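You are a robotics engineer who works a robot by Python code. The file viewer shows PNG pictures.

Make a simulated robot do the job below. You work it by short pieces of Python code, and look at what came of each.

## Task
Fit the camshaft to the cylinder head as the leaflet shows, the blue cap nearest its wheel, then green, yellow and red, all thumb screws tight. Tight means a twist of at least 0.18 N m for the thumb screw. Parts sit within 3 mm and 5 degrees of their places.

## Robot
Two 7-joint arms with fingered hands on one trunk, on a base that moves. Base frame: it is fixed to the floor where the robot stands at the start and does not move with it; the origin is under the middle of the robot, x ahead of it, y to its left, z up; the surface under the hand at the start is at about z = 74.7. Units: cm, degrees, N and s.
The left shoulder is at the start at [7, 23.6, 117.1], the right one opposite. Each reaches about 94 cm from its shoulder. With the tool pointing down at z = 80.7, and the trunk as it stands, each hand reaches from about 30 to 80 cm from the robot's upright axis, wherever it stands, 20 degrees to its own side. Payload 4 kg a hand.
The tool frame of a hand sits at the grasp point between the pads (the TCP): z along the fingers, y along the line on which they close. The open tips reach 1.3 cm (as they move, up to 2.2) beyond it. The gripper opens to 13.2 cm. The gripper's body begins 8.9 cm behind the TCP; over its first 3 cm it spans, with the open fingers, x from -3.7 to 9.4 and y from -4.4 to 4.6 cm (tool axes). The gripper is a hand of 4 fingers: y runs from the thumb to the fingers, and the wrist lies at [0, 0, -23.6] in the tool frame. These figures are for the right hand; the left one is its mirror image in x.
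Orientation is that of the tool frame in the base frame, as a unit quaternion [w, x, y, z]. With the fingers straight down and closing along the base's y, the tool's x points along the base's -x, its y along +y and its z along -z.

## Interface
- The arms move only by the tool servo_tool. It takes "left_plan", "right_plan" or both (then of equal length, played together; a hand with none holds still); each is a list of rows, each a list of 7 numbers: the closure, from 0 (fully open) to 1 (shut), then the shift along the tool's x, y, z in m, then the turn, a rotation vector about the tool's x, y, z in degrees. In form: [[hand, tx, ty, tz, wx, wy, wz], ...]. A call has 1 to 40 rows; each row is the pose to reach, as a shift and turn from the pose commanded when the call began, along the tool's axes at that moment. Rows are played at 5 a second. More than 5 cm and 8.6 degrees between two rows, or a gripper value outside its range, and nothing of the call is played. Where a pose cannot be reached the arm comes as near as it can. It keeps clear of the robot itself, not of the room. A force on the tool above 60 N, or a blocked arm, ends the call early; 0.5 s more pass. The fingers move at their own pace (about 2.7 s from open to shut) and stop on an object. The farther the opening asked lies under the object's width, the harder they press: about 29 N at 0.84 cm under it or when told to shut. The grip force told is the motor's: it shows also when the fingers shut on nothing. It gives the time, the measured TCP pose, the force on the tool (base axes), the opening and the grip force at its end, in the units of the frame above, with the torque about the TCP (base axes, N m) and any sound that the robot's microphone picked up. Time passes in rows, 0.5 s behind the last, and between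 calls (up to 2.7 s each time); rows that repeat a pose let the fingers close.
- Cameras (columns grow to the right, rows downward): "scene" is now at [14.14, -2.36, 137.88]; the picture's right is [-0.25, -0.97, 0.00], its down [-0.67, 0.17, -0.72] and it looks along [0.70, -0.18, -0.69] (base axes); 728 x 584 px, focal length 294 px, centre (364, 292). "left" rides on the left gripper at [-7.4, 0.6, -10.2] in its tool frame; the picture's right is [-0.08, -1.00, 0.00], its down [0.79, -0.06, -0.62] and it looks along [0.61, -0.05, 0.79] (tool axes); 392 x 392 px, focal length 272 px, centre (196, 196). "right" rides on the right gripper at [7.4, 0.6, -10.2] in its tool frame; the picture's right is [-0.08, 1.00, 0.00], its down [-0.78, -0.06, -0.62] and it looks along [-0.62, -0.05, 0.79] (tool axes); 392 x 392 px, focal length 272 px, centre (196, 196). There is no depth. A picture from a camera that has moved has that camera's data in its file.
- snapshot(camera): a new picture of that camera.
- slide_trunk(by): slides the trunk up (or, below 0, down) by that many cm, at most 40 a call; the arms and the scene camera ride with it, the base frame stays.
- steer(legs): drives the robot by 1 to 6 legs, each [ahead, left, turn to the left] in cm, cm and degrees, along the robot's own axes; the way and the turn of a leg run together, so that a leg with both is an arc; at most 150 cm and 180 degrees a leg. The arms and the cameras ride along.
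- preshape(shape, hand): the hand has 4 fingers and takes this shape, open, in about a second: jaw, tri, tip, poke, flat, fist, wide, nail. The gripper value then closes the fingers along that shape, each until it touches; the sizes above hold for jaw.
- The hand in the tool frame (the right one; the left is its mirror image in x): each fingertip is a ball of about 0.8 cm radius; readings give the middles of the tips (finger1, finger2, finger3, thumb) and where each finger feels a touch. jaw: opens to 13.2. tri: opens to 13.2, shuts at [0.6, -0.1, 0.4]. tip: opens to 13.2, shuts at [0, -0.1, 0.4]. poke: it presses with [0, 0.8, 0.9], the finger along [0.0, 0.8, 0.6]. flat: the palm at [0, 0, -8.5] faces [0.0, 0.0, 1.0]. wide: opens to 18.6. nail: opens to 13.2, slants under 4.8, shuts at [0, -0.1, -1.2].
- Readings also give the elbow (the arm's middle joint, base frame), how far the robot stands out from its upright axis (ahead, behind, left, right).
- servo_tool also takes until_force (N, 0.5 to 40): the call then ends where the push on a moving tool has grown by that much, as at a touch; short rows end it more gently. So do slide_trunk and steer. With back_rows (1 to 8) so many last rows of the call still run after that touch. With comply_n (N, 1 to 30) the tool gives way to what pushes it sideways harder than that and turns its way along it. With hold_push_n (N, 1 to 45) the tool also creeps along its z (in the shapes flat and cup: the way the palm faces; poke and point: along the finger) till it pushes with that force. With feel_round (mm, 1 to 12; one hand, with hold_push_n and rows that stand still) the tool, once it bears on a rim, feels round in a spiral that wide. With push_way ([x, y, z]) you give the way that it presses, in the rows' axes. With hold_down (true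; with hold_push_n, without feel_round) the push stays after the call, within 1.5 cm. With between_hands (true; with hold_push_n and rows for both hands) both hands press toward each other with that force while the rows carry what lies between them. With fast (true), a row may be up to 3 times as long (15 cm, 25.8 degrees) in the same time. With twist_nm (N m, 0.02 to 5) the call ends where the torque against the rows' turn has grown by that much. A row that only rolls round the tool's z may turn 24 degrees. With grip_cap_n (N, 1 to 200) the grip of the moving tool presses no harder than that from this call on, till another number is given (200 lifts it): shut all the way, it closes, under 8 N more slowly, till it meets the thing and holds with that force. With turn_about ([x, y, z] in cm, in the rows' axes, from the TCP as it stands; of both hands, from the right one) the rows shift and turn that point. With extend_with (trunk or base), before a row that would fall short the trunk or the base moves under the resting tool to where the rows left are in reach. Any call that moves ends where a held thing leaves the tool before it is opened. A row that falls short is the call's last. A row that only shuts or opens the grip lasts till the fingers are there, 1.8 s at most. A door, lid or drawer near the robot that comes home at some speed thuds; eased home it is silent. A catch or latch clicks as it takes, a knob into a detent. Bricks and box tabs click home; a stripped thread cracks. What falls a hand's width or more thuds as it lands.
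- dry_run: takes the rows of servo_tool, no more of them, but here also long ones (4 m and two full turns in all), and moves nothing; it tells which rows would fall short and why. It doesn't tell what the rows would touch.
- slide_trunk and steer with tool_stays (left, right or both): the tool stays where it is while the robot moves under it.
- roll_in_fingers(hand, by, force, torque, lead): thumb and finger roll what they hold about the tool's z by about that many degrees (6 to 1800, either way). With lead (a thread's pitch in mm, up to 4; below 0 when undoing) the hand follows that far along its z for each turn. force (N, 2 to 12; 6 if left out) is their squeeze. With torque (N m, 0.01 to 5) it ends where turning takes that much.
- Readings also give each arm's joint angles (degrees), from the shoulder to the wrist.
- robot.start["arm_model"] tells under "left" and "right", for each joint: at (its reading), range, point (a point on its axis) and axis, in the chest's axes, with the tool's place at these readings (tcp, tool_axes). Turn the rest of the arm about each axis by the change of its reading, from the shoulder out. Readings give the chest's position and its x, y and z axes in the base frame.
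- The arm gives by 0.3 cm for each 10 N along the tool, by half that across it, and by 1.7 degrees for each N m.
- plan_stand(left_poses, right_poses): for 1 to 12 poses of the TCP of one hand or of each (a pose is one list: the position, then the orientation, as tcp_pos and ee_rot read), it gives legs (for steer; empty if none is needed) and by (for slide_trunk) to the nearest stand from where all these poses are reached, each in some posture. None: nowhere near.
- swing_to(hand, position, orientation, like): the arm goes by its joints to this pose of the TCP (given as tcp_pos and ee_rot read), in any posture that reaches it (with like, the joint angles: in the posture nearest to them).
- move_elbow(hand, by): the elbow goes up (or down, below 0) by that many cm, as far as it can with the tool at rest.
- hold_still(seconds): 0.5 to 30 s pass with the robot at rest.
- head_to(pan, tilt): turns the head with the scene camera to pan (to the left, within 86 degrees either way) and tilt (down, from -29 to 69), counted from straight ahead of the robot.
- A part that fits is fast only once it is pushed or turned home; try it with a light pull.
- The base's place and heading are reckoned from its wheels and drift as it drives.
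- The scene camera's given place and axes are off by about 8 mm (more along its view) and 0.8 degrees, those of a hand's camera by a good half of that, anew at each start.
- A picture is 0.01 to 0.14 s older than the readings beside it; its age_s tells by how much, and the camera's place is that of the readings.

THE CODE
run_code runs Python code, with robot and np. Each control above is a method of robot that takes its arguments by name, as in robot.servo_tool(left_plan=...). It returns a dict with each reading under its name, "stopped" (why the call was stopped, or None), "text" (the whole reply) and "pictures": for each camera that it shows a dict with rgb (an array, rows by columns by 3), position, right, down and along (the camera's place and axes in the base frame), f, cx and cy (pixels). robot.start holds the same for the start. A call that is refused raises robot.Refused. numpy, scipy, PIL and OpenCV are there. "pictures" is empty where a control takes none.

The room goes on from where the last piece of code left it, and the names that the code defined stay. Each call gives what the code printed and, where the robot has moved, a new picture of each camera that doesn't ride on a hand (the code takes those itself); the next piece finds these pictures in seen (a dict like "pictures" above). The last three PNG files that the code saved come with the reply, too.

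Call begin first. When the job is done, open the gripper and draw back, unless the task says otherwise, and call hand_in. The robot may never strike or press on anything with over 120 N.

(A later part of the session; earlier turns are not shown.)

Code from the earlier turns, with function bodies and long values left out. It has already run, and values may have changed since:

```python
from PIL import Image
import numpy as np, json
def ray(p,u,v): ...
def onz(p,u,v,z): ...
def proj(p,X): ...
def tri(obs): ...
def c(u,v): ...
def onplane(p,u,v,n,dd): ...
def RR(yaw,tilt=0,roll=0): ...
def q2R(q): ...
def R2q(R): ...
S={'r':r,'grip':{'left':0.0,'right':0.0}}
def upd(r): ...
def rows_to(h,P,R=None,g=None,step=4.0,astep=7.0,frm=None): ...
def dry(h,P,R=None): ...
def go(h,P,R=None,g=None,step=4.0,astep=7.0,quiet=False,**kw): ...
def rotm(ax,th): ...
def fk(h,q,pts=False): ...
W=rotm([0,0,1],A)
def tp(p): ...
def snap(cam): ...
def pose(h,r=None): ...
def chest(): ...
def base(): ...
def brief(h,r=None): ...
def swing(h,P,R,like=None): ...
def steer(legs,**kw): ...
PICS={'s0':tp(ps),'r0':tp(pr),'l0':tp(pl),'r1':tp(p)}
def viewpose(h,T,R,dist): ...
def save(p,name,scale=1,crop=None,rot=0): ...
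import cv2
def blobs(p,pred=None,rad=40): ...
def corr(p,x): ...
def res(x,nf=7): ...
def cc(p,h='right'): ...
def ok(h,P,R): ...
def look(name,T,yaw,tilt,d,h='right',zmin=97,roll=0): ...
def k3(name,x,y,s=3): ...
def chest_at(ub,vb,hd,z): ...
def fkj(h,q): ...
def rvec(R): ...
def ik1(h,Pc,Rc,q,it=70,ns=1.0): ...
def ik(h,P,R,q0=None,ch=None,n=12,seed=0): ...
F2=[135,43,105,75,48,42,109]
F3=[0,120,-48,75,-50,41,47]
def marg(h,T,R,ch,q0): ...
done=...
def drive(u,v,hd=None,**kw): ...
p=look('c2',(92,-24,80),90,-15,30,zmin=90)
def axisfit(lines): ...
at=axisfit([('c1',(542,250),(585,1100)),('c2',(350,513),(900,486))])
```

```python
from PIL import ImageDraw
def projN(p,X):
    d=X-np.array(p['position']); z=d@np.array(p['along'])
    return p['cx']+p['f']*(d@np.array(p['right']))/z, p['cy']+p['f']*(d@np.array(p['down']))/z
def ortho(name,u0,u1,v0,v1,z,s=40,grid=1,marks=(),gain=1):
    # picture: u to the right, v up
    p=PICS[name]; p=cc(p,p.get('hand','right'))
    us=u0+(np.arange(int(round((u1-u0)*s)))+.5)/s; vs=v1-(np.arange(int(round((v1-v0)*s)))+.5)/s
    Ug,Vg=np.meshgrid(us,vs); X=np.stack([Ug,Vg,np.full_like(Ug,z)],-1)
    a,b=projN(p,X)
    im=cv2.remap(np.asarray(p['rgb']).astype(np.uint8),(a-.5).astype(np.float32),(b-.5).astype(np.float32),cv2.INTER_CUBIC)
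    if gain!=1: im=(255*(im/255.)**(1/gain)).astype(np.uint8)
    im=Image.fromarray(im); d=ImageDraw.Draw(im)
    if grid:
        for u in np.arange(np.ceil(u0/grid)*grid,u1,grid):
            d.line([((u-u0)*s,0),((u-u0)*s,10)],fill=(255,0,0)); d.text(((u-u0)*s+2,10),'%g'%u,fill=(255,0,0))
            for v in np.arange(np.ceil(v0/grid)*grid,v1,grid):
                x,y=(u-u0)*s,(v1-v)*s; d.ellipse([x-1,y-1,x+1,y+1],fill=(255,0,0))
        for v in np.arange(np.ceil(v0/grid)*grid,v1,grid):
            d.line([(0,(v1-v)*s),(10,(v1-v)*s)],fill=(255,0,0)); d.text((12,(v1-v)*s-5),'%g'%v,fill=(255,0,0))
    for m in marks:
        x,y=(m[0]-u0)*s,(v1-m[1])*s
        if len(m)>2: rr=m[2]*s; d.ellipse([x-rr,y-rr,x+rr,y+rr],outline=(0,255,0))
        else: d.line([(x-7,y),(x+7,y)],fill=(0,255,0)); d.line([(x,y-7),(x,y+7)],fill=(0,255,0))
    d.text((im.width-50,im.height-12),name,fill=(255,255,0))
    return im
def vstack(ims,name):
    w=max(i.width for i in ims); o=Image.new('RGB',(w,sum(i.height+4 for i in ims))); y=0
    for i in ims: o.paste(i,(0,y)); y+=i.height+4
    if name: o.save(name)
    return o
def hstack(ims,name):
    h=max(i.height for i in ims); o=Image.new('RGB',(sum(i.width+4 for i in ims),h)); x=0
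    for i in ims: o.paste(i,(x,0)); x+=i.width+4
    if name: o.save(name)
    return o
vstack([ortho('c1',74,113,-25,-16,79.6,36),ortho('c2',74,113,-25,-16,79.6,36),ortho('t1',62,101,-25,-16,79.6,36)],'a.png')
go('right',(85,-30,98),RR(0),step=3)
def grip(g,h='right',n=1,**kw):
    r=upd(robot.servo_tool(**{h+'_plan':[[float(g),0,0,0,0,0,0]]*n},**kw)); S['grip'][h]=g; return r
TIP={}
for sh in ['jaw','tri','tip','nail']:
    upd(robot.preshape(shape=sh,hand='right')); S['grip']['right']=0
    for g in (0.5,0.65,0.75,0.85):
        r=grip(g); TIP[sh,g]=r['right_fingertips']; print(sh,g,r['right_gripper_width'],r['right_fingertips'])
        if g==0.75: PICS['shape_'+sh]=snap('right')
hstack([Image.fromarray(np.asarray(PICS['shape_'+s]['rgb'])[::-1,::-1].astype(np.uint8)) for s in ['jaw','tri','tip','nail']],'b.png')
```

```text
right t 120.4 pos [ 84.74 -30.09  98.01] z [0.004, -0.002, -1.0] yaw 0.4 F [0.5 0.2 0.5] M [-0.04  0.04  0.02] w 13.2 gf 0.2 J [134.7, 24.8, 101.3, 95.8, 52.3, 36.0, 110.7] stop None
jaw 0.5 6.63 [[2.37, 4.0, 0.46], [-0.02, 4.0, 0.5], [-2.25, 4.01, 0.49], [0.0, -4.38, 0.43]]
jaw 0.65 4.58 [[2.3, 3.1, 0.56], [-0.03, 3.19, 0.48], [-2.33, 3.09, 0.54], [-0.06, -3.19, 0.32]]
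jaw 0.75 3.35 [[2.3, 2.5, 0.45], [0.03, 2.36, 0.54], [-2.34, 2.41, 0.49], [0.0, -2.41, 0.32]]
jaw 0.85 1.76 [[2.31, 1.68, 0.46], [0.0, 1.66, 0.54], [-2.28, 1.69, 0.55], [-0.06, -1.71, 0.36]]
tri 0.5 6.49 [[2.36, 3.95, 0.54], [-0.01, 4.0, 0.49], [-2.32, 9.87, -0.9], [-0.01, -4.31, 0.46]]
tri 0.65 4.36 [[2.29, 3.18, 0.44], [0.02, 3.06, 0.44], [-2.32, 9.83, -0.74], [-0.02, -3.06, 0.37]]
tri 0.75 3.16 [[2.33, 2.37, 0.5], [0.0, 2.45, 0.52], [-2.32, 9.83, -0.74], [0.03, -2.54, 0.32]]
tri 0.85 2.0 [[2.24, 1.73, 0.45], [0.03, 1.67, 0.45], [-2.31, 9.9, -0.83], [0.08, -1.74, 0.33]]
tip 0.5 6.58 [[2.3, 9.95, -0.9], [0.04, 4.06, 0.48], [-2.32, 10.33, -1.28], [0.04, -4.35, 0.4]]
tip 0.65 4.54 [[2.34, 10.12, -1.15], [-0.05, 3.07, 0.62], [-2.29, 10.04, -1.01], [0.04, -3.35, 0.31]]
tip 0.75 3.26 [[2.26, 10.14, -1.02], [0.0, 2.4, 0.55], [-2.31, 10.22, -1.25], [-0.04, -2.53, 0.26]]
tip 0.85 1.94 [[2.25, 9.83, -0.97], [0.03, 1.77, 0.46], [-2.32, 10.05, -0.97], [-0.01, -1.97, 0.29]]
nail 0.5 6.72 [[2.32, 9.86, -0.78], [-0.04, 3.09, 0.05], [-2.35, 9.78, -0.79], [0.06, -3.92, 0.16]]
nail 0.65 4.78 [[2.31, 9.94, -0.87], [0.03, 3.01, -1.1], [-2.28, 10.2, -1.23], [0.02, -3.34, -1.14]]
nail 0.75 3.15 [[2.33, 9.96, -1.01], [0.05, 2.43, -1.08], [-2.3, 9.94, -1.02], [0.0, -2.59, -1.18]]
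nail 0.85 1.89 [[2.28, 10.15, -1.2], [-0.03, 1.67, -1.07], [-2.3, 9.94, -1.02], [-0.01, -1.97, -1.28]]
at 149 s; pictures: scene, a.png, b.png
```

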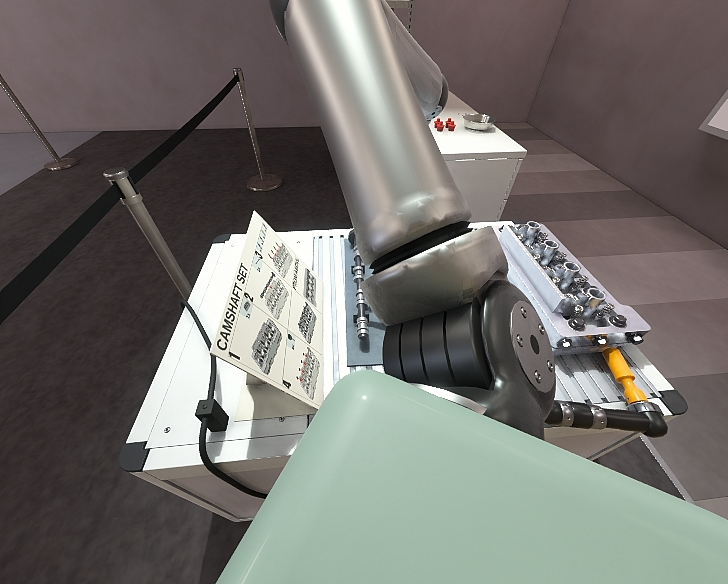

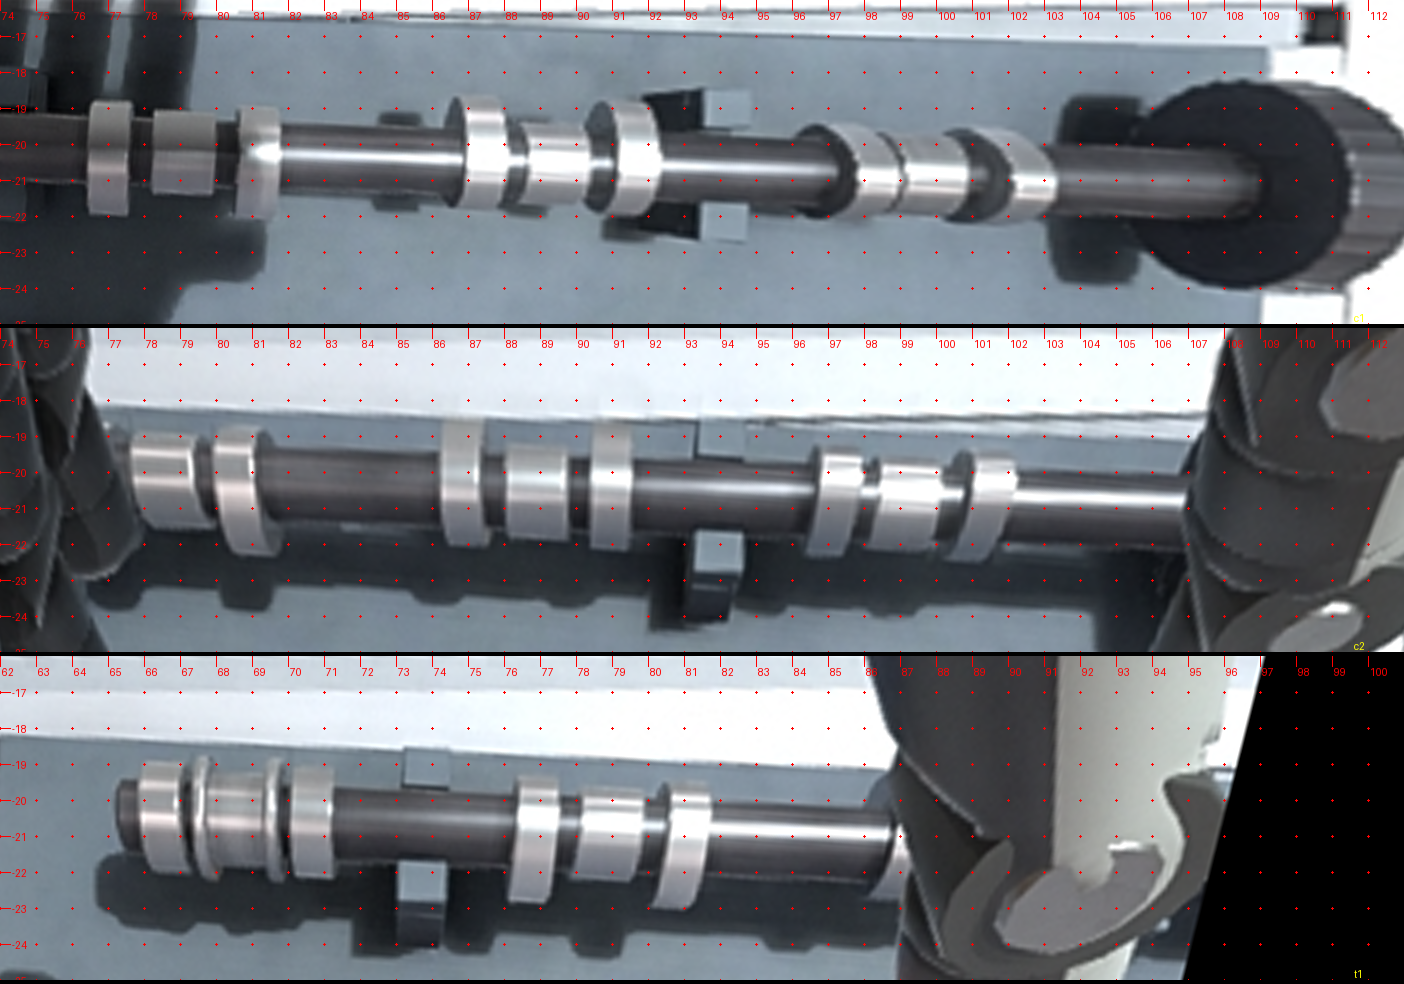

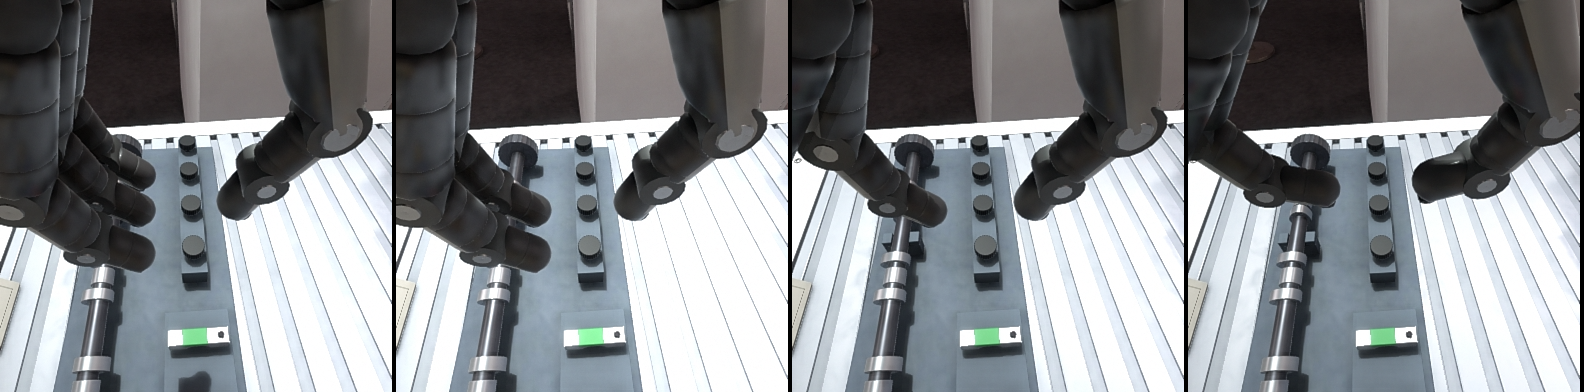

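```python
def fine(h,P,R=None,tol=0.06,n=3,**kw):
    if R is None: R=pose(h)[1]
    for i in range(n):
        p,Rc=pose(h); e=np.linalg.norm(np.array(P)-p); a=np.degrees(np.linalg.norm(rvec(Rc.T@R)))
        if e<tol and a<0.25: break
        rows=rows_to(h,P,R,None,kw.get('step',2.5),kw.get('astep',6)); rows=rows+[rows[-1]]
        k={x:y for x,y in kw.items() if x not in('step','astep')}
        r=upd(robot.servo_tool(**{h+'_plan':rows},**k))
        if r.get('stopped'): break
    brief(h); return S['r']
def FT(h='right',sec=1.0):
    r=upd(robot.hold_still(seconds=sec)); return W.T@np.array(r[h+'_wrist_force']),W.T@np.array(r[h+'_moment'])
def shot(name,h='right',f=None,scale=3):
    p=snap(h); p['pose']=pose(h); p['hand']=h; PICS[name]=p
    if f: save(p,f,scale,rot=180)
    return p
upd(robot.preshape(shape='jaw',hand='right')); grip(0.5)
Rg=RR(-1.8)
fine('right',(88.95,-20.35,85),Rg)
print(FT())
fine('right',(88.95,-20.35,79.8),Rg,until_force=6)
print(FT()); shot('g0',f='a.png'); print(S['r']['text'])
```

```text
right t 155.5 pos [ 88.98 -20.34  85.05] z [0.0, 0.002, -1.0] yaw -1.7 F [-0.1 -0.4 -0.3] M [-0.03  0.02  0.  ] w 6.53 gf 0.0 J [119.2, 29.8, 123.9, 83.4, 42.9, 29.8, 123.6] stop None
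(array([-0.73, -0.85,  0.7 ]), array([-0.02,  0.04,  0.02]))
right t 160.7 pos [ 89.12 -20.28  79.88] z [0.0, 0.002, -1.0] yaw -1.7 F [-0.2  0.7  0. ] M [0.06 0.   0.  ] w 6.53 gf 0.0 J [112.7, 32.7, 129.2, 80.0, 40.8, 26.4, 123.9] stop None
(array([ 0.58, -0.56, -0.6 ]), array([ 0.03, -0.02,  0.01]))
time: 161.7
left_tcp_pos: [14.33, 23.78, 112.59]
left_ee_rot: [-0.001, -0.603, 0.798, 0.0]
left_wrist_force: [-0.9, 0.3, 0.0]
left_mean force: [-0.15, 0.01, 0.2]
left_moment: [0.02, -0.02, 0.01]
left_gripper_width: 13.21
left_grasp_force: 0.1
left_shape: jaw
left_fingertips: [[-2.31, 7.45, 0.52], [-0.01, 7.42, 0.51], [2.36, 7.3, 0.55], [0.02, -7.62, 0.37]]
left_joint angles: [137.4, 32.1, -98.4, 120.6, -84.5, 43.1, -92.3]
left_elbow: [-15.23, 20.89, 141.81]
right_tcp_pos: [91.37, 2.01, 79.88]
right_ee_rot: [0.0, -0.108, 0.994, 0.0]
right_wrist_force: [0.7, -0.4, -0.6]
right_mean force: [-0.06, 0.04, -0.07]
right_moment: [0.03, -0.01, 0.01]
right_gripper_width: 6.53
right_grasp_force: 0.0
right_shape: jaw
right_fingertips: [[2.34, 4.01, 0.53], [0.06, 4.02, 0.55], [-2.27, 4.05, 0.47], [-0.03, -4.26, 0.39]]
right_joint angles: [112.7, 32.7, 129.1, 80.0, 40.8, 26.4, 123.9]
right_elbow: [66.9, 2.9, 128.38]
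trunk travel left (down, up): [-67.3, 26.7]
robot x, y, heading: [14.69, -17.43, 74.3]
stands out: [49.4, 28.8, 46.0, 73.3]
chest position: [15.27, -17.01, 119.25]
chest axes: [[0.2728, 0.9621, -0.0031], [-0.9621, 0.2728, 0.0014], [0.0022, 0.0026, 1.0]]
head pan, tilt: [-65.0, 44.9]
at 162 s; pictures: scene, a.png
```

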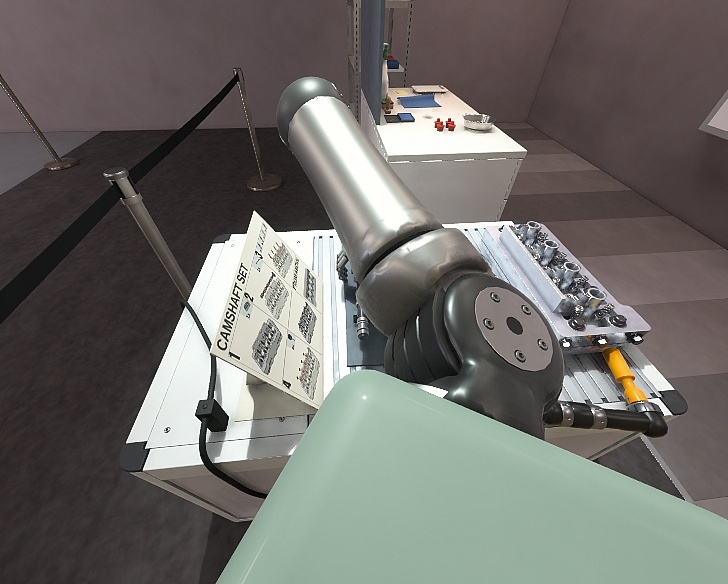

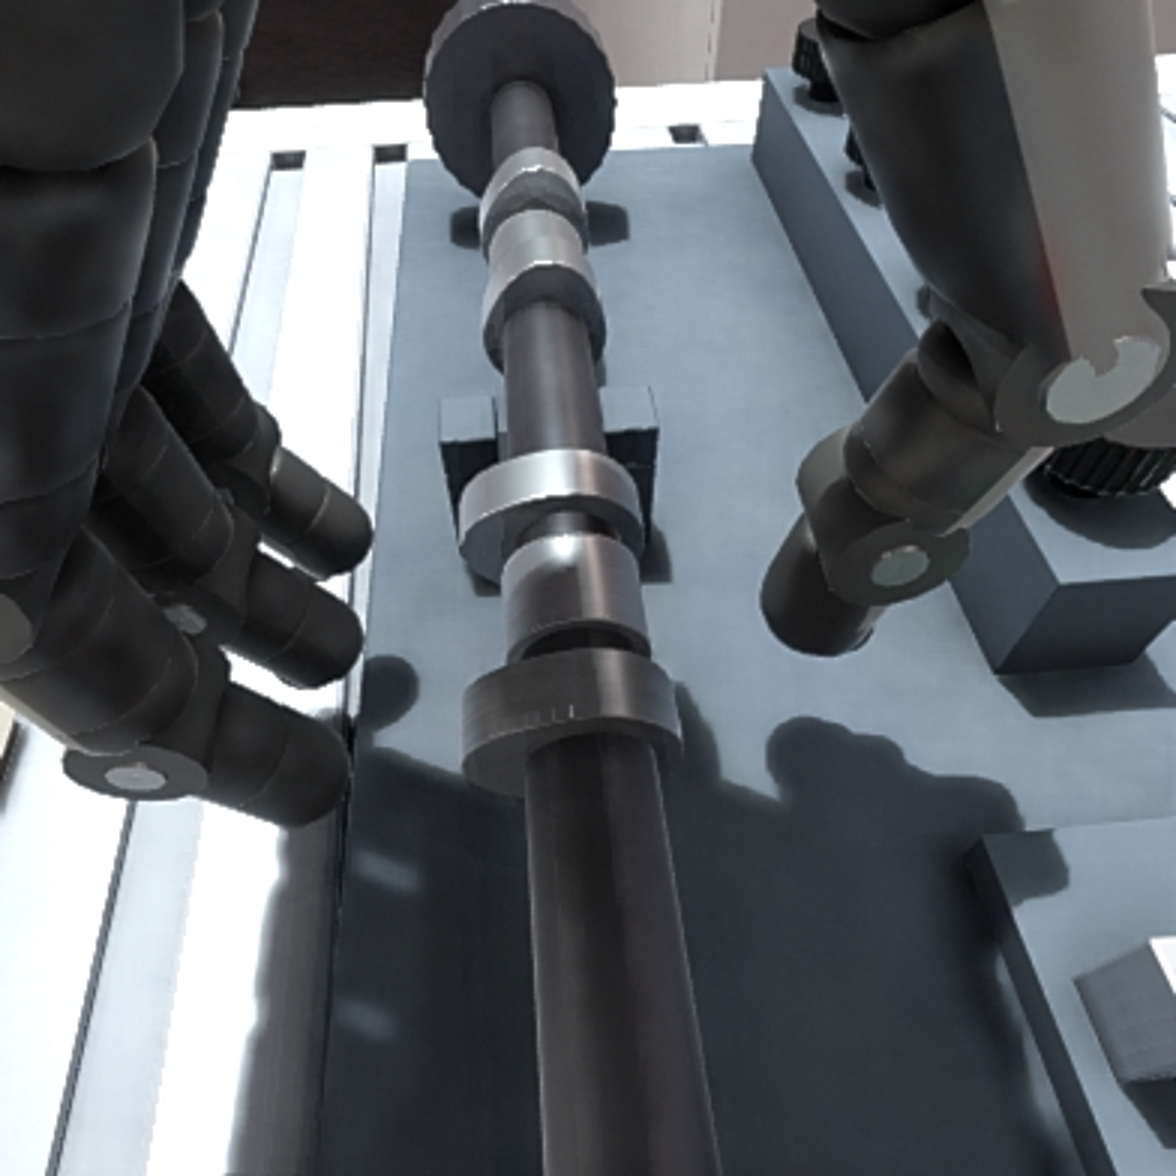

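```python
def FT(h='right',sec=1.0,n=1):
    Fs=[];Ms=[]
    for i in range(n):
        r=upd(robot.hold_still(seconds=sec)); Fs.append(r[h+'_mean force']); Ms.append(r[h+'_moment'])
    return W.T@np.mean(Fs,0),W.T@np.mean(Ms,0)
def fing(h='right'):
    r=S['r']; print({k:v for k,v in r.items() if k.startswith(h) and any(x in k for x in('finger','touch','width','grasp'))})
def rel(h,d,w=(0,0,0),n=1,g=None,hold=0,**kw):
    # shift d and turn w given in bench axes, from the commanded pose
    R=pose(h)[1]; dl=R.T@np.array(d,float); wl=R.T@np.array(w,float); g=S['grip'][h] if g is None else g
    rows=[[float(g)]+list(map(float,dl*i/n/100))+list(map(float,wl*i/n)) for i in range(1,n+1)]
    rows+=[rows[-1]]*hold
    r=upd(robot.servo_tool(**{h+'_plan':rows},**kw)); S['grip'][h]=g; brief(h); return r
grip(0.7); fing(); print(FT())
r=grip(1.0,n=3); fing(); print(FT()); brief('right')
shot('g1',f='a.png')
rel('right',(0,0,0.9),n=4); print(FT(n=3)); fing()
shot('g2',f='b.png')
```

```text
{'right_gripper_width': 4.04, 'right_grasp_force': 0.0, 'right_fingertips': [[2.28, 2.78, 0.53], [-0.05, 2.82, 0.53], [-2.33, 2.7, 0.51], [-0.02, -2.8, 0.31]]}
(array([-0.13, -0.09, -0.19]), array([-0.03, -0.02,  0.  ]))
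{'right_gripper_width': 2.47, 'right_grasp_force': 28.8, 'right_fingertips': [[2.31, 2.12, 0.49], [-0.01, 1.5, 0.54], [-2.23, 2.19, 0.44], [-0.02, -1.96, 0.32]], 'right_touch': [[2.22, 1.67, 0.53], [0.01, 0.96, 0.49], [-2.22, 1.66, 0.5], [-0.03, -1.31, 0.34]]}
(array([ 0.44,  0.4 , -0.06]), array([ 0.04,  0.02, -0.01]))
right t 167.1 pos [ 89.11 -20.3   79.87] z [0.0, 0.002, -1.0] yaw -1.7 F [-1.6 -0.1  0.1] M [ 0.04  0.02 -0.01] w 2.42 gf 28.5 J [112.7, 32.7, 129.2, 80.0, 40.8, 26.4, 123.8] stop None
right t 168.2 pos [ 88.99 -20.28  80.13] z [-0.002, 0.002, -1.0] yaw -1.6 F [ -0.8   1.  -15.7] M [0.04 0.1  0.02] w 2.31 gf 29.2 J [113.4, 32.4, 128.6, 80.6, 41.0, 26.5, 123.7] stop None
(array([-0.71,  4.25,  5.46]), array([ 0.04,  0.03, -0.01]))
{'right_gripper_width': 1.13, 'right_grasp_force': 4.4, 'right_fingertips': [[2.32, 1.52, 0.46], [-0.05, 0.98, 0.5], [-2.31, 1.52, 0.53], [0.03, -0.37, -0.21]], 'right_touch': [[2.32, 1.0, 0.83], None, [-2.29, 0.92, 0.91], [0.2, -0.24, 0.73]]}
at 171 s; pictures: scene, a.png, b.png
```

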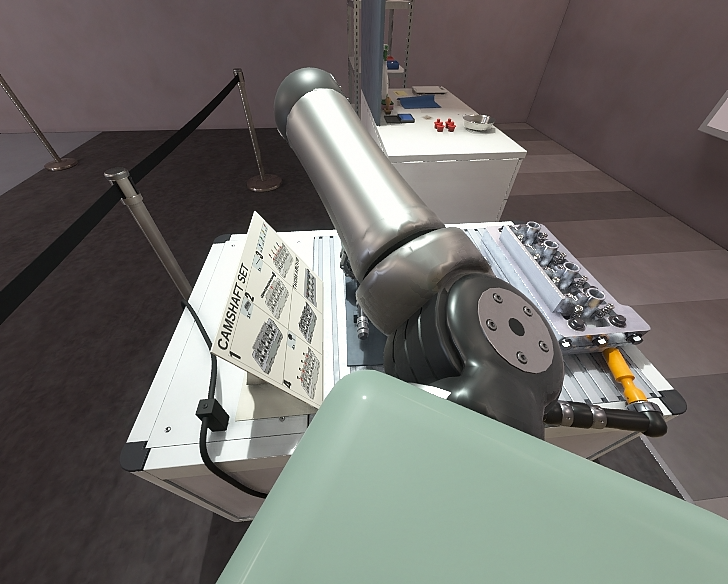

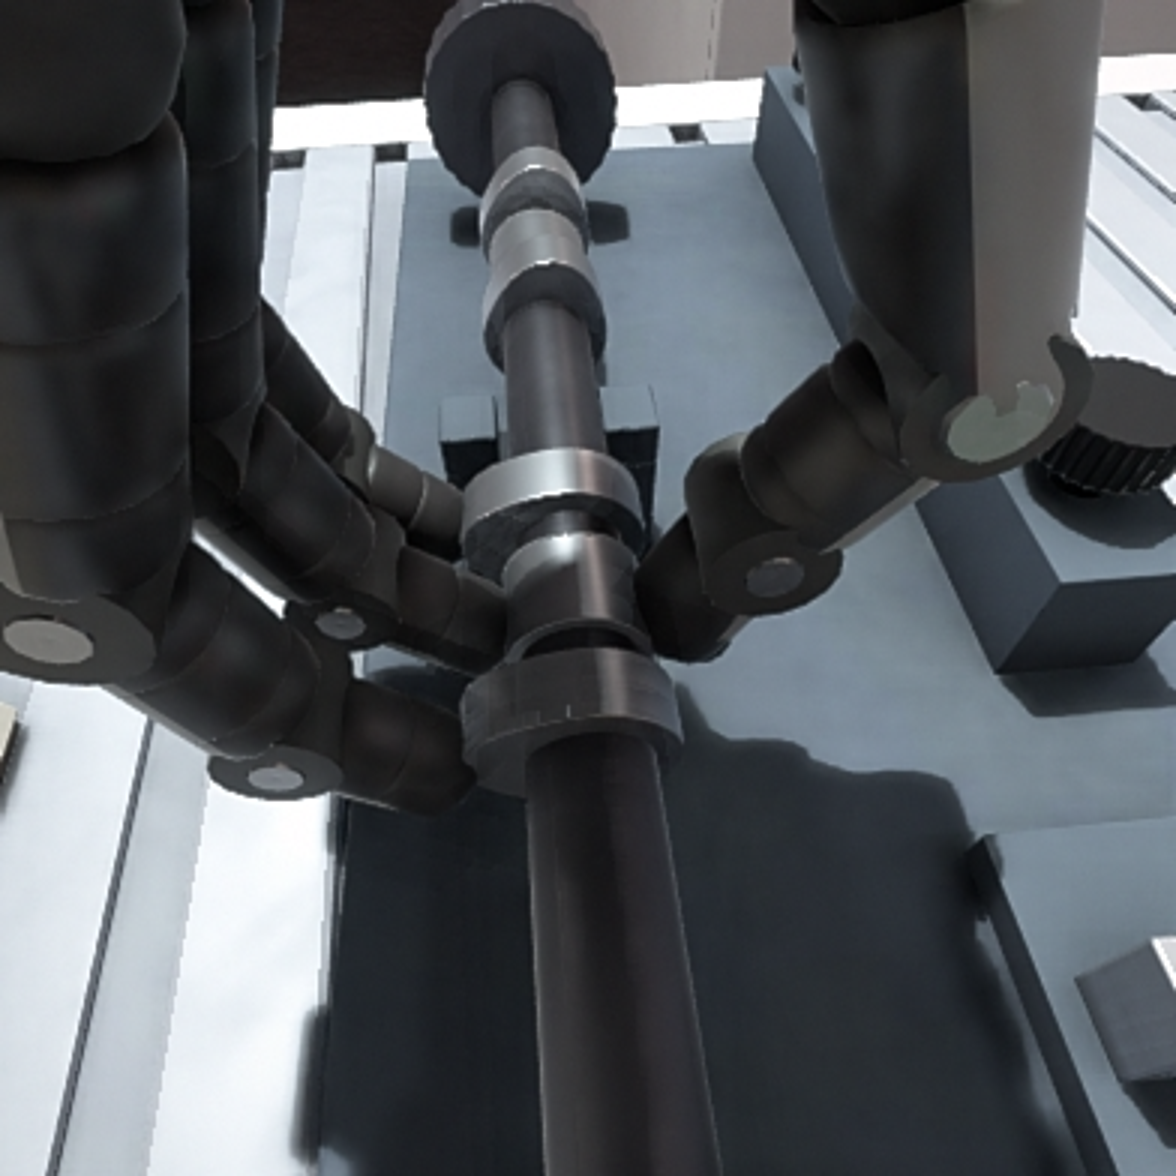

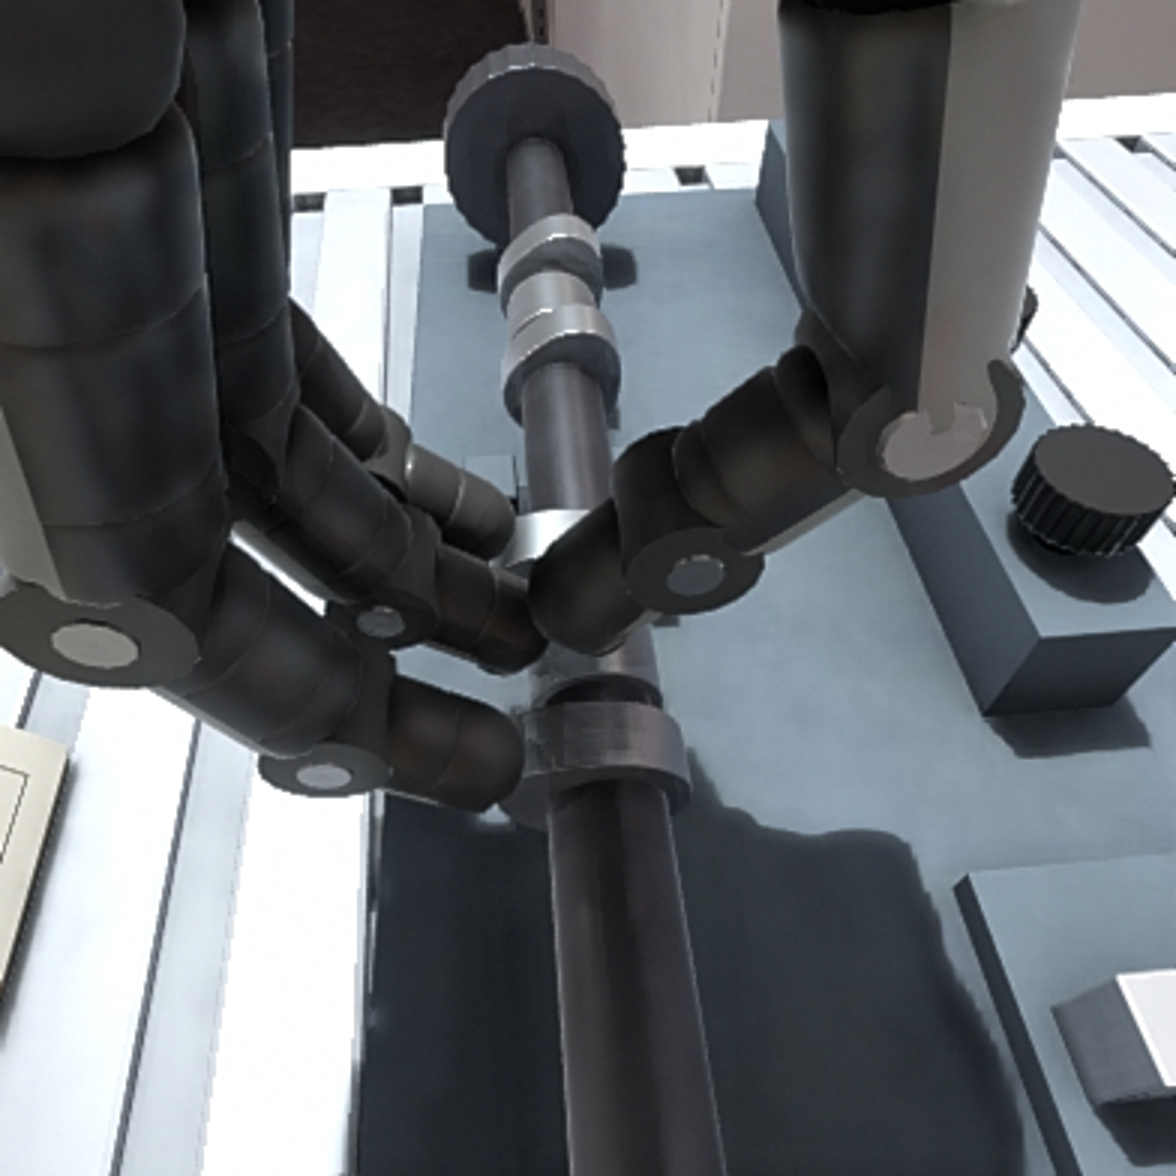

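```python
grip(0.62,n=2); print(FT()); brief('right')
fine('right',(89.0,-20.4,78.5),Rg,until_force=6,n=2)
print(FT()); shot('g3',f='a.png')
for g in (0.72,0.78,0.84):
    grip(g,n=2); fing(); print(g,FT())
shot('g4',f='b.png')
```

```text
(array([ 0.18, -0.12, -0.14]), array([-0.  , -0.01, -0.01]))
right t 175.2 pos [ 89.3  -20.09  81.55] z [0.005, 0.003, -1.0] yaw -2.2 F [ 0.3  0.  -0.5] M [-0.   -0.01 -0.01] w 4.95 gf 0.1 J [114.8, 32.0, 127.8, 80.5, 41.2, 27.7, 124.3] stop None
right t 177.6 pos [ 88.91 -20.48  78.5 ] z [-0.001, -0.004, -1.0] yaw -1.7 F [ 0.2 -0.4 -0.6] M [-0.   -0.01  0.02] w 4.95 gf 0.1 J [110.9, 33.3, 130.5, 79.2, 40.1, 25.7, 123.9] stop None
(array([-0.35, -0.11,  0.03]), array([-0.01,  0.  ,  0.01]))
{'right_gripper_width': 3.54, 'right_grasp_force': 0.0, 'right_fingertips': [[2.33, 2.6, 0.54], [0.05, 2.56, 0.48], [-2.29, 2.67, 0.64], [-0.02, -2.78, 0.37]]}
0.72 (array([ 0.24, -0.02,  0.33]), array([ 0.03, -0.01,  0.04]))
{'right_gripper_width': 2.8, 'right_grasp_force': 0.1, 'right_fingertips': [[2.33, 2.24, 0.56], [0.02, 2.19, 0.5], [-2.26, 2.16, 0.47], [0.01, -2.44, 0.4]]}
0.78 (array([ 0.09,  0.23, -0.05]), array([0.03, 0.  , 0.02]))
{'right_gripper_width': 2.12, 'right_grasp_force': 0.0, 'right_fingertips': [[2.24, 1.86, 0.45], [0.05, 1.8, 0.54], [-2.31, 1.86, 0.54], [0.01, -2.1, 0.4]]}
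0.84 (array([ 0.17, -0.14, -0.14]), array([-0.02,  0.  , -0.03]))
at 185 s; pictures: scene, a.png, b.png
```

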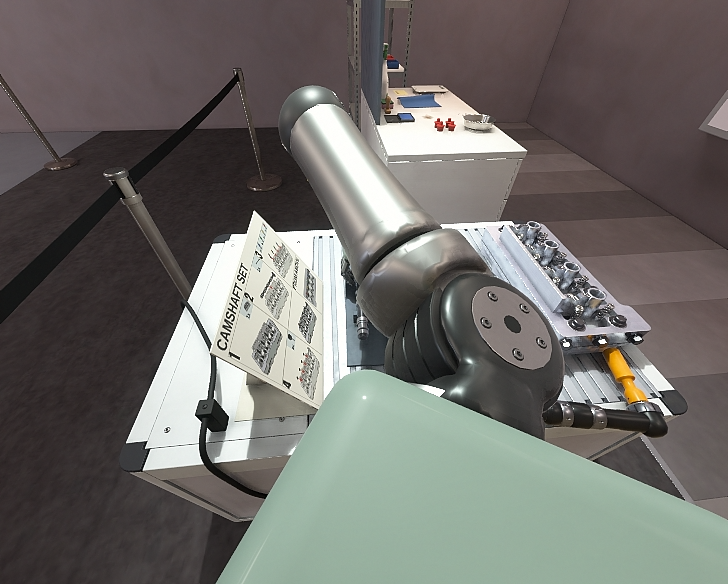

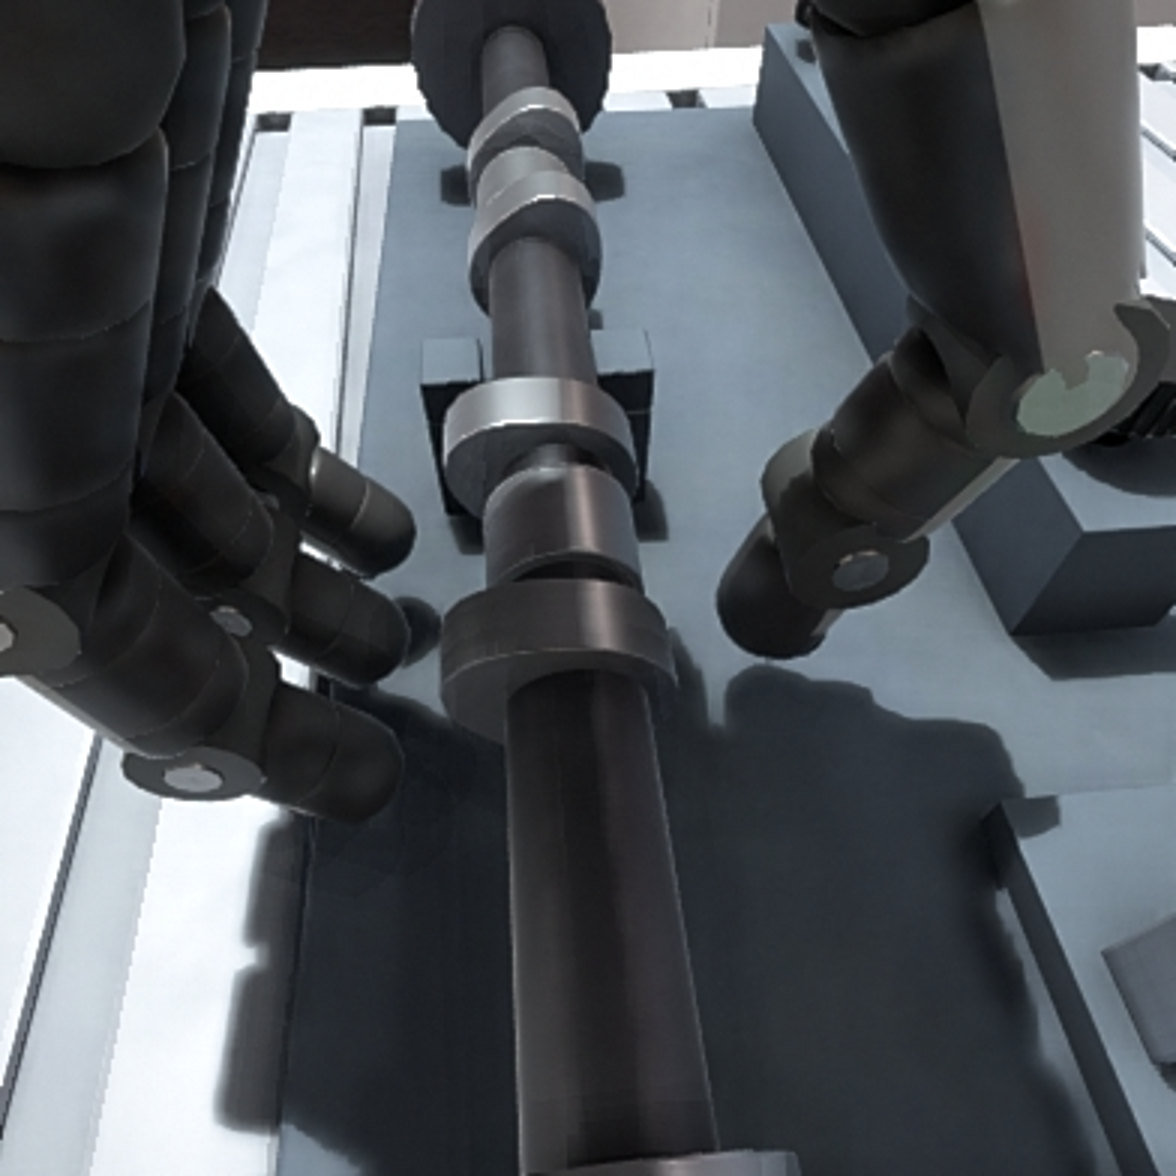

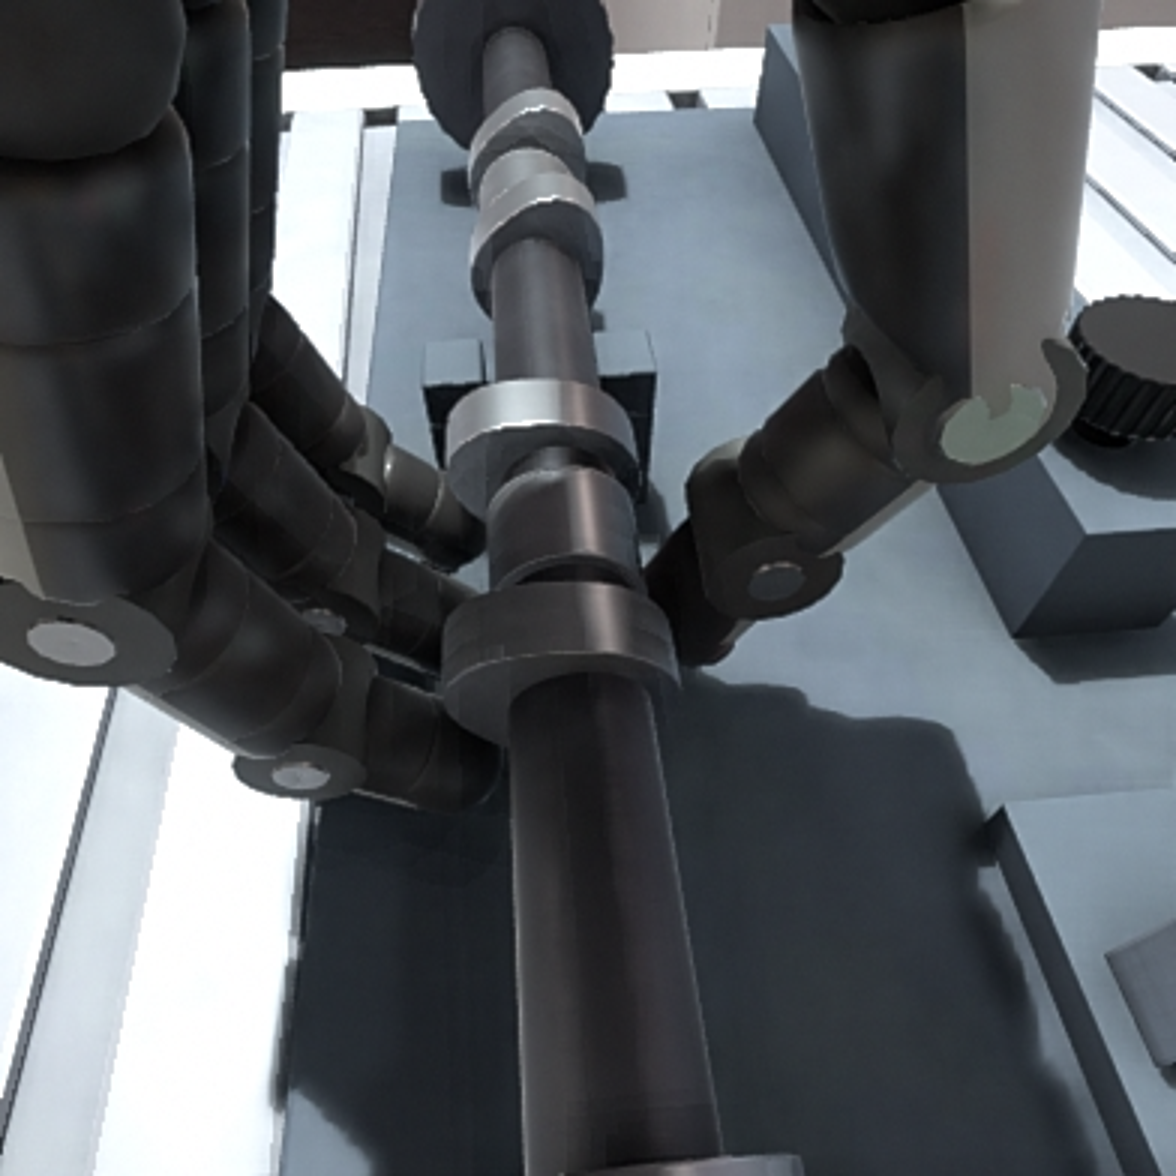

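```python
for g in (0.88,0.92,0.96,1.0):
    grip(g,n=2); print(g,FT()); fing(); brief('right')
shot('g5',f='b.png')
```

```text
0.88 (array([-0.05, -1.  ,  0.11]), array([-0.  ,  0.02,  0.02]))
{'right_gripper_width': 1.65, 'right_grasp_force': 1.6, 'right_fingertips': [[2.34, 1.64, 0.49], [-0.05, 1.49, 0.52], [-2.35, 1.67, 0.59], [0.06, -1.77, 0.33]], 'right_touch': [None, None, None, [0.01, -1.15, -0.29]]}
right t 187.5 pos [ 88.94 -20.43  78.57] z [-0.001, -0.004, -1.0] yaw -1.7 F [-0.2 -0.4 -0.3] M [-0.    0.02  0.02] w 1.65 gf 1.6 J [110.9, 33.3, 130.6, 79.1, 40.1, 25.8, 123.9] stop None
0.92 (array([-0.49, -1.36, -0.49]), array([0.02, 0.01, 0.01]))
{'right_gripper_width': 1.24, 'right_grasp_force': 7.0, 'right_fingertips': [[2.28, 1.38, 0.53], [-0.02, 1.17, 0.39], [-2.24, 1.44, 0.45], [0.01, -1.39, 0.29]], 'right_touch': [[2.25, 0.98, 0.02], [0.01, 0.8, -0.1], [-2.27, 1.01, -0.19], [-0.1, -0.95, -0.39]]}
right t 189.6 pos [ 89.01 -20.52  78.3 ] z [-0.001, -0.004, -1.0] yaw -1.7 F [-1.2 -1.   0.7] M [0.02 0.01 0.01] w 1.24 gf 7.0 J [110.8, 33.3, 130.7, 79.1, 40.0, 25.6, 123.9] stop None
0.96 (array([-0.91, -1.73, -3.26]), array([-0.  , -0.02,  0.01]))
{'right_gripper_width': 1.03, 'right_grasp_force': 19.1, 'right_fingertips': [[2.26, 1.24, 0.51], [0.01, 1.0, 0.41], [-2.27, 1.31, 0.45], [-0.03, -1.19, 0.14]], 'right_touch': [[2.33, 0.96, -0.1], [0.02, 0.76, -0.21], [-2.33, 1.05, -0.11], [-0.04, -0.88, -0.59]]}
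right t 191.5 pos [ 88.87 -20.54  78.26] z [-0.001, -0.004, -1.0] yaw -1.7 F [-1.2 -2.2 -2.9] M [-0.   -0.02  0.01] w 1.03 gf 19.1 J [110.7, 33.3, 130.7, 79.2, 40.0, 25.4, 123.9] stop None
1.0 (array([-0.99, -1.55, -6.07]), array([-0.02, -0.01,  0.02]))
{'right_gripper_width': 0.94, 'right_grasp_force': 29.1, 'right_fingertips': [[2.31, 1.1, 0.39], [0.05, 0.83, 0.35], [-2.31, 1.12, 0.38], [0.02, -1.06, 0.26]], 'right_touch': [[2.25, 1.03, -0.18], [-0.03, 0.89, -0.4], [-2.29, 1.1, -0.18], [-0.01, -0.75, -0.62]]}
right t 193.1 pos [ 89.01 -20.32  78.1 ] z [-0.001, -0.004, -1.0] yaw -1.7 F [-0.7 -1.9 -6. ] M [-0.02 -0.01  0.02] w 0.94 gf 29.1 J [110.6, 33.3, 130.8, 79.2, 40.0, 25.4, 123.9] stop None
at 193 s; pictures: scene, b.png
```

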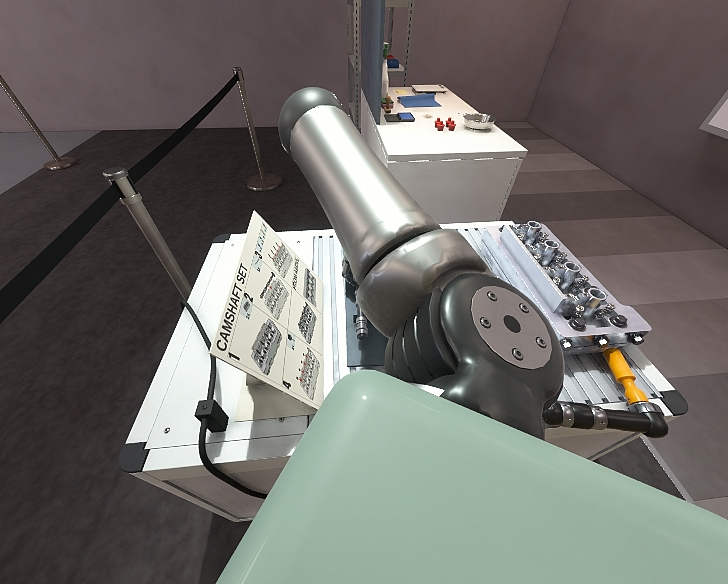

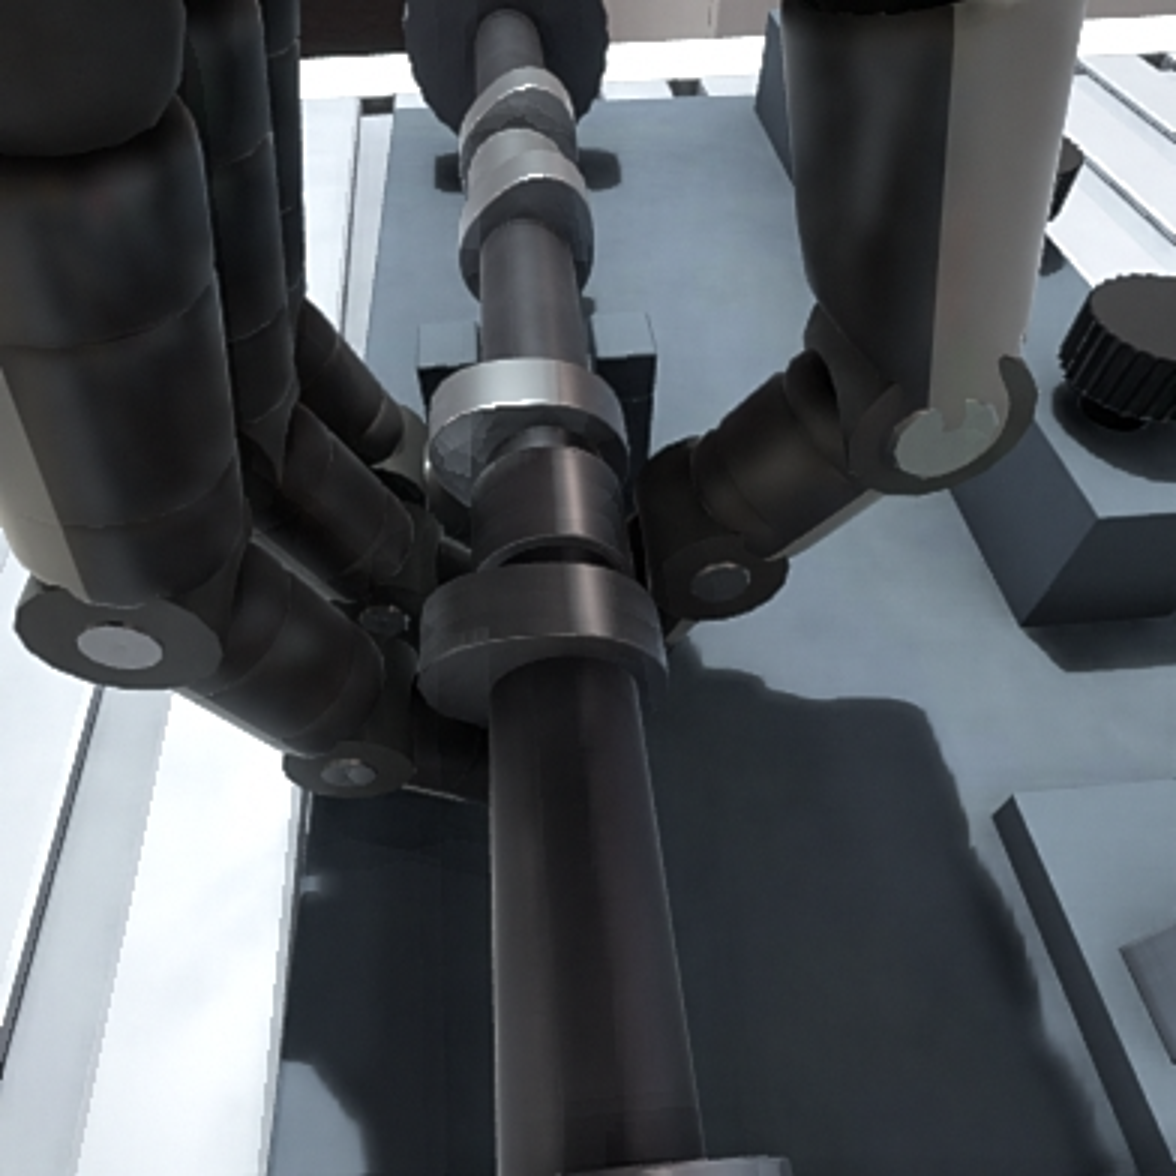

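```python
for i in range(4):
    rel('right',(0,0,0.3),n=2); F,M=FT(n=2); print('  ',F,M,pose('right')[0]); fing()
shot('g6',f='b.png')
```

```text
right t 194.0 pos [ 89.02 -20.39  78.39] z [-0.005, -0.005, -1.0] yaw -1.7 F [ -0.8  -0.5 -10.6] M [ 0.03  0.03 -0.03] w 0.89 gf 28.7 J [110.9, 33.2, 130.6, 79.2, 40.1, 25.8, 124.0] stop None
   [ 0.66 -0.93 -9.79] [-0.02  0.07 -0.02] [ 89.02 -20.37  78.37]
{'right_gripper_width': 0.89, 'right_grasp_force': 29.3, 'right_fingertips': [[2.31, 1.1, 0.39], [0.05, 0.83, 0.35], [-2.34, 1.19, 0.56], [0.01, -0.99, 0.24]], 'right_touch': [[2.26, 1.14, -0.4], [-0.03, 0.85, -0.36], [-2.39, 1.09, -0.22], [-0.03, -0.86, -0.62]]}
right t 196.8 pos [ 89.05 -20.43  78.59] z [-0.005, -0.005, -1.0] yaw -1.7 F [  0.   -0.2 -11.1] M [-0.02  0.08 -0.02] w 0.84 gf 29.0 J [111.3, 33.1, 130.3, 79.3, 40.2, 26.0, 123.9] stop None
   [  0.14  -0.14 -11.1 ] [-0.03  0.06 -0.02] [ 89.04 -20.44  78.6 ]
{'right_gripper_width': 0.79, 'right_grasp_force': 28.8, 'right_fingertips': [[2.31, 1.1, 0.39], [0.05, 0.83, 0.35], [-2.34, 1.19, 0.56], [0.01, -0.99, 0.24]], 'right_touch': [[2.31, 1.05, -0.24], [-0.02, 0.76, -0.35], [-2.3, 1.04, -0.08], [0.0, -0.8, -0.6]]}
right t 199.4 pos [ 89.   -20.47  78.76] z [-0.005, -0.003, -1.0] yaw -1.7 F [  0.9   0.2 -16.7] M [-0.03  0.13 -0.03] w 0.78 gf 28.8 J [111.7, 33.0, 130.0, 79.6, 40.3, 26.1, 123.8] stop None
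   [ -0.1   -0.02 -17.15] [-0.01  0.12 -0.01] [ 88.99 -20.48  78.74]
{'right_gripper_width': 0.81, 'right_grasp_force': 29.1, 'right_fingertips': [[2.3, 0.99, 0.38], [0.05, 0.83, 0.35], [-2.34, 1.19, 0.56], [0.01, -0.99, 0.24]], 'right_touch': [[2.36, 1.07, -0.47], [0.03, 0.76, -0.29], [-2.31, 1.15, -0.1], [-0.02, -0.8, -0.72]]}
right t 202.3 pos [ 88.97 -20.51  79.11] z [-0.005, -0.005, -1.0] yaw -1.7 F [ -1.6   0.8 -17.8] M [-0.05  0.13 -0.02] w 0.76 gf 28.7 J [112.1, 32.8, 129.6, 79.9, 40.5, 26.3, 123.8] stop None
   [ -0.01  -0.   -17.14] [-0.01  0.14  0.03] [ 89.04 -20.5   79.19]
{'right_gripper_width': 0.76, 'right_grasp_force': 28.6, 'right_fingertips': [[2.24, 0.93, 0.33], [-0.03, 0.66, 0.41], [-2.31, 1.15, 0.51], [0.0, -1.0, 0.12]], 'right_touch': [[2.29, 1.12, -0.34], [-0.05, 0.8, -0.39], [-2.33, 1.04, -0.07], [-0.03, -0.74, -0.78]]}
at 204 s; pictures: scene, b.png
```

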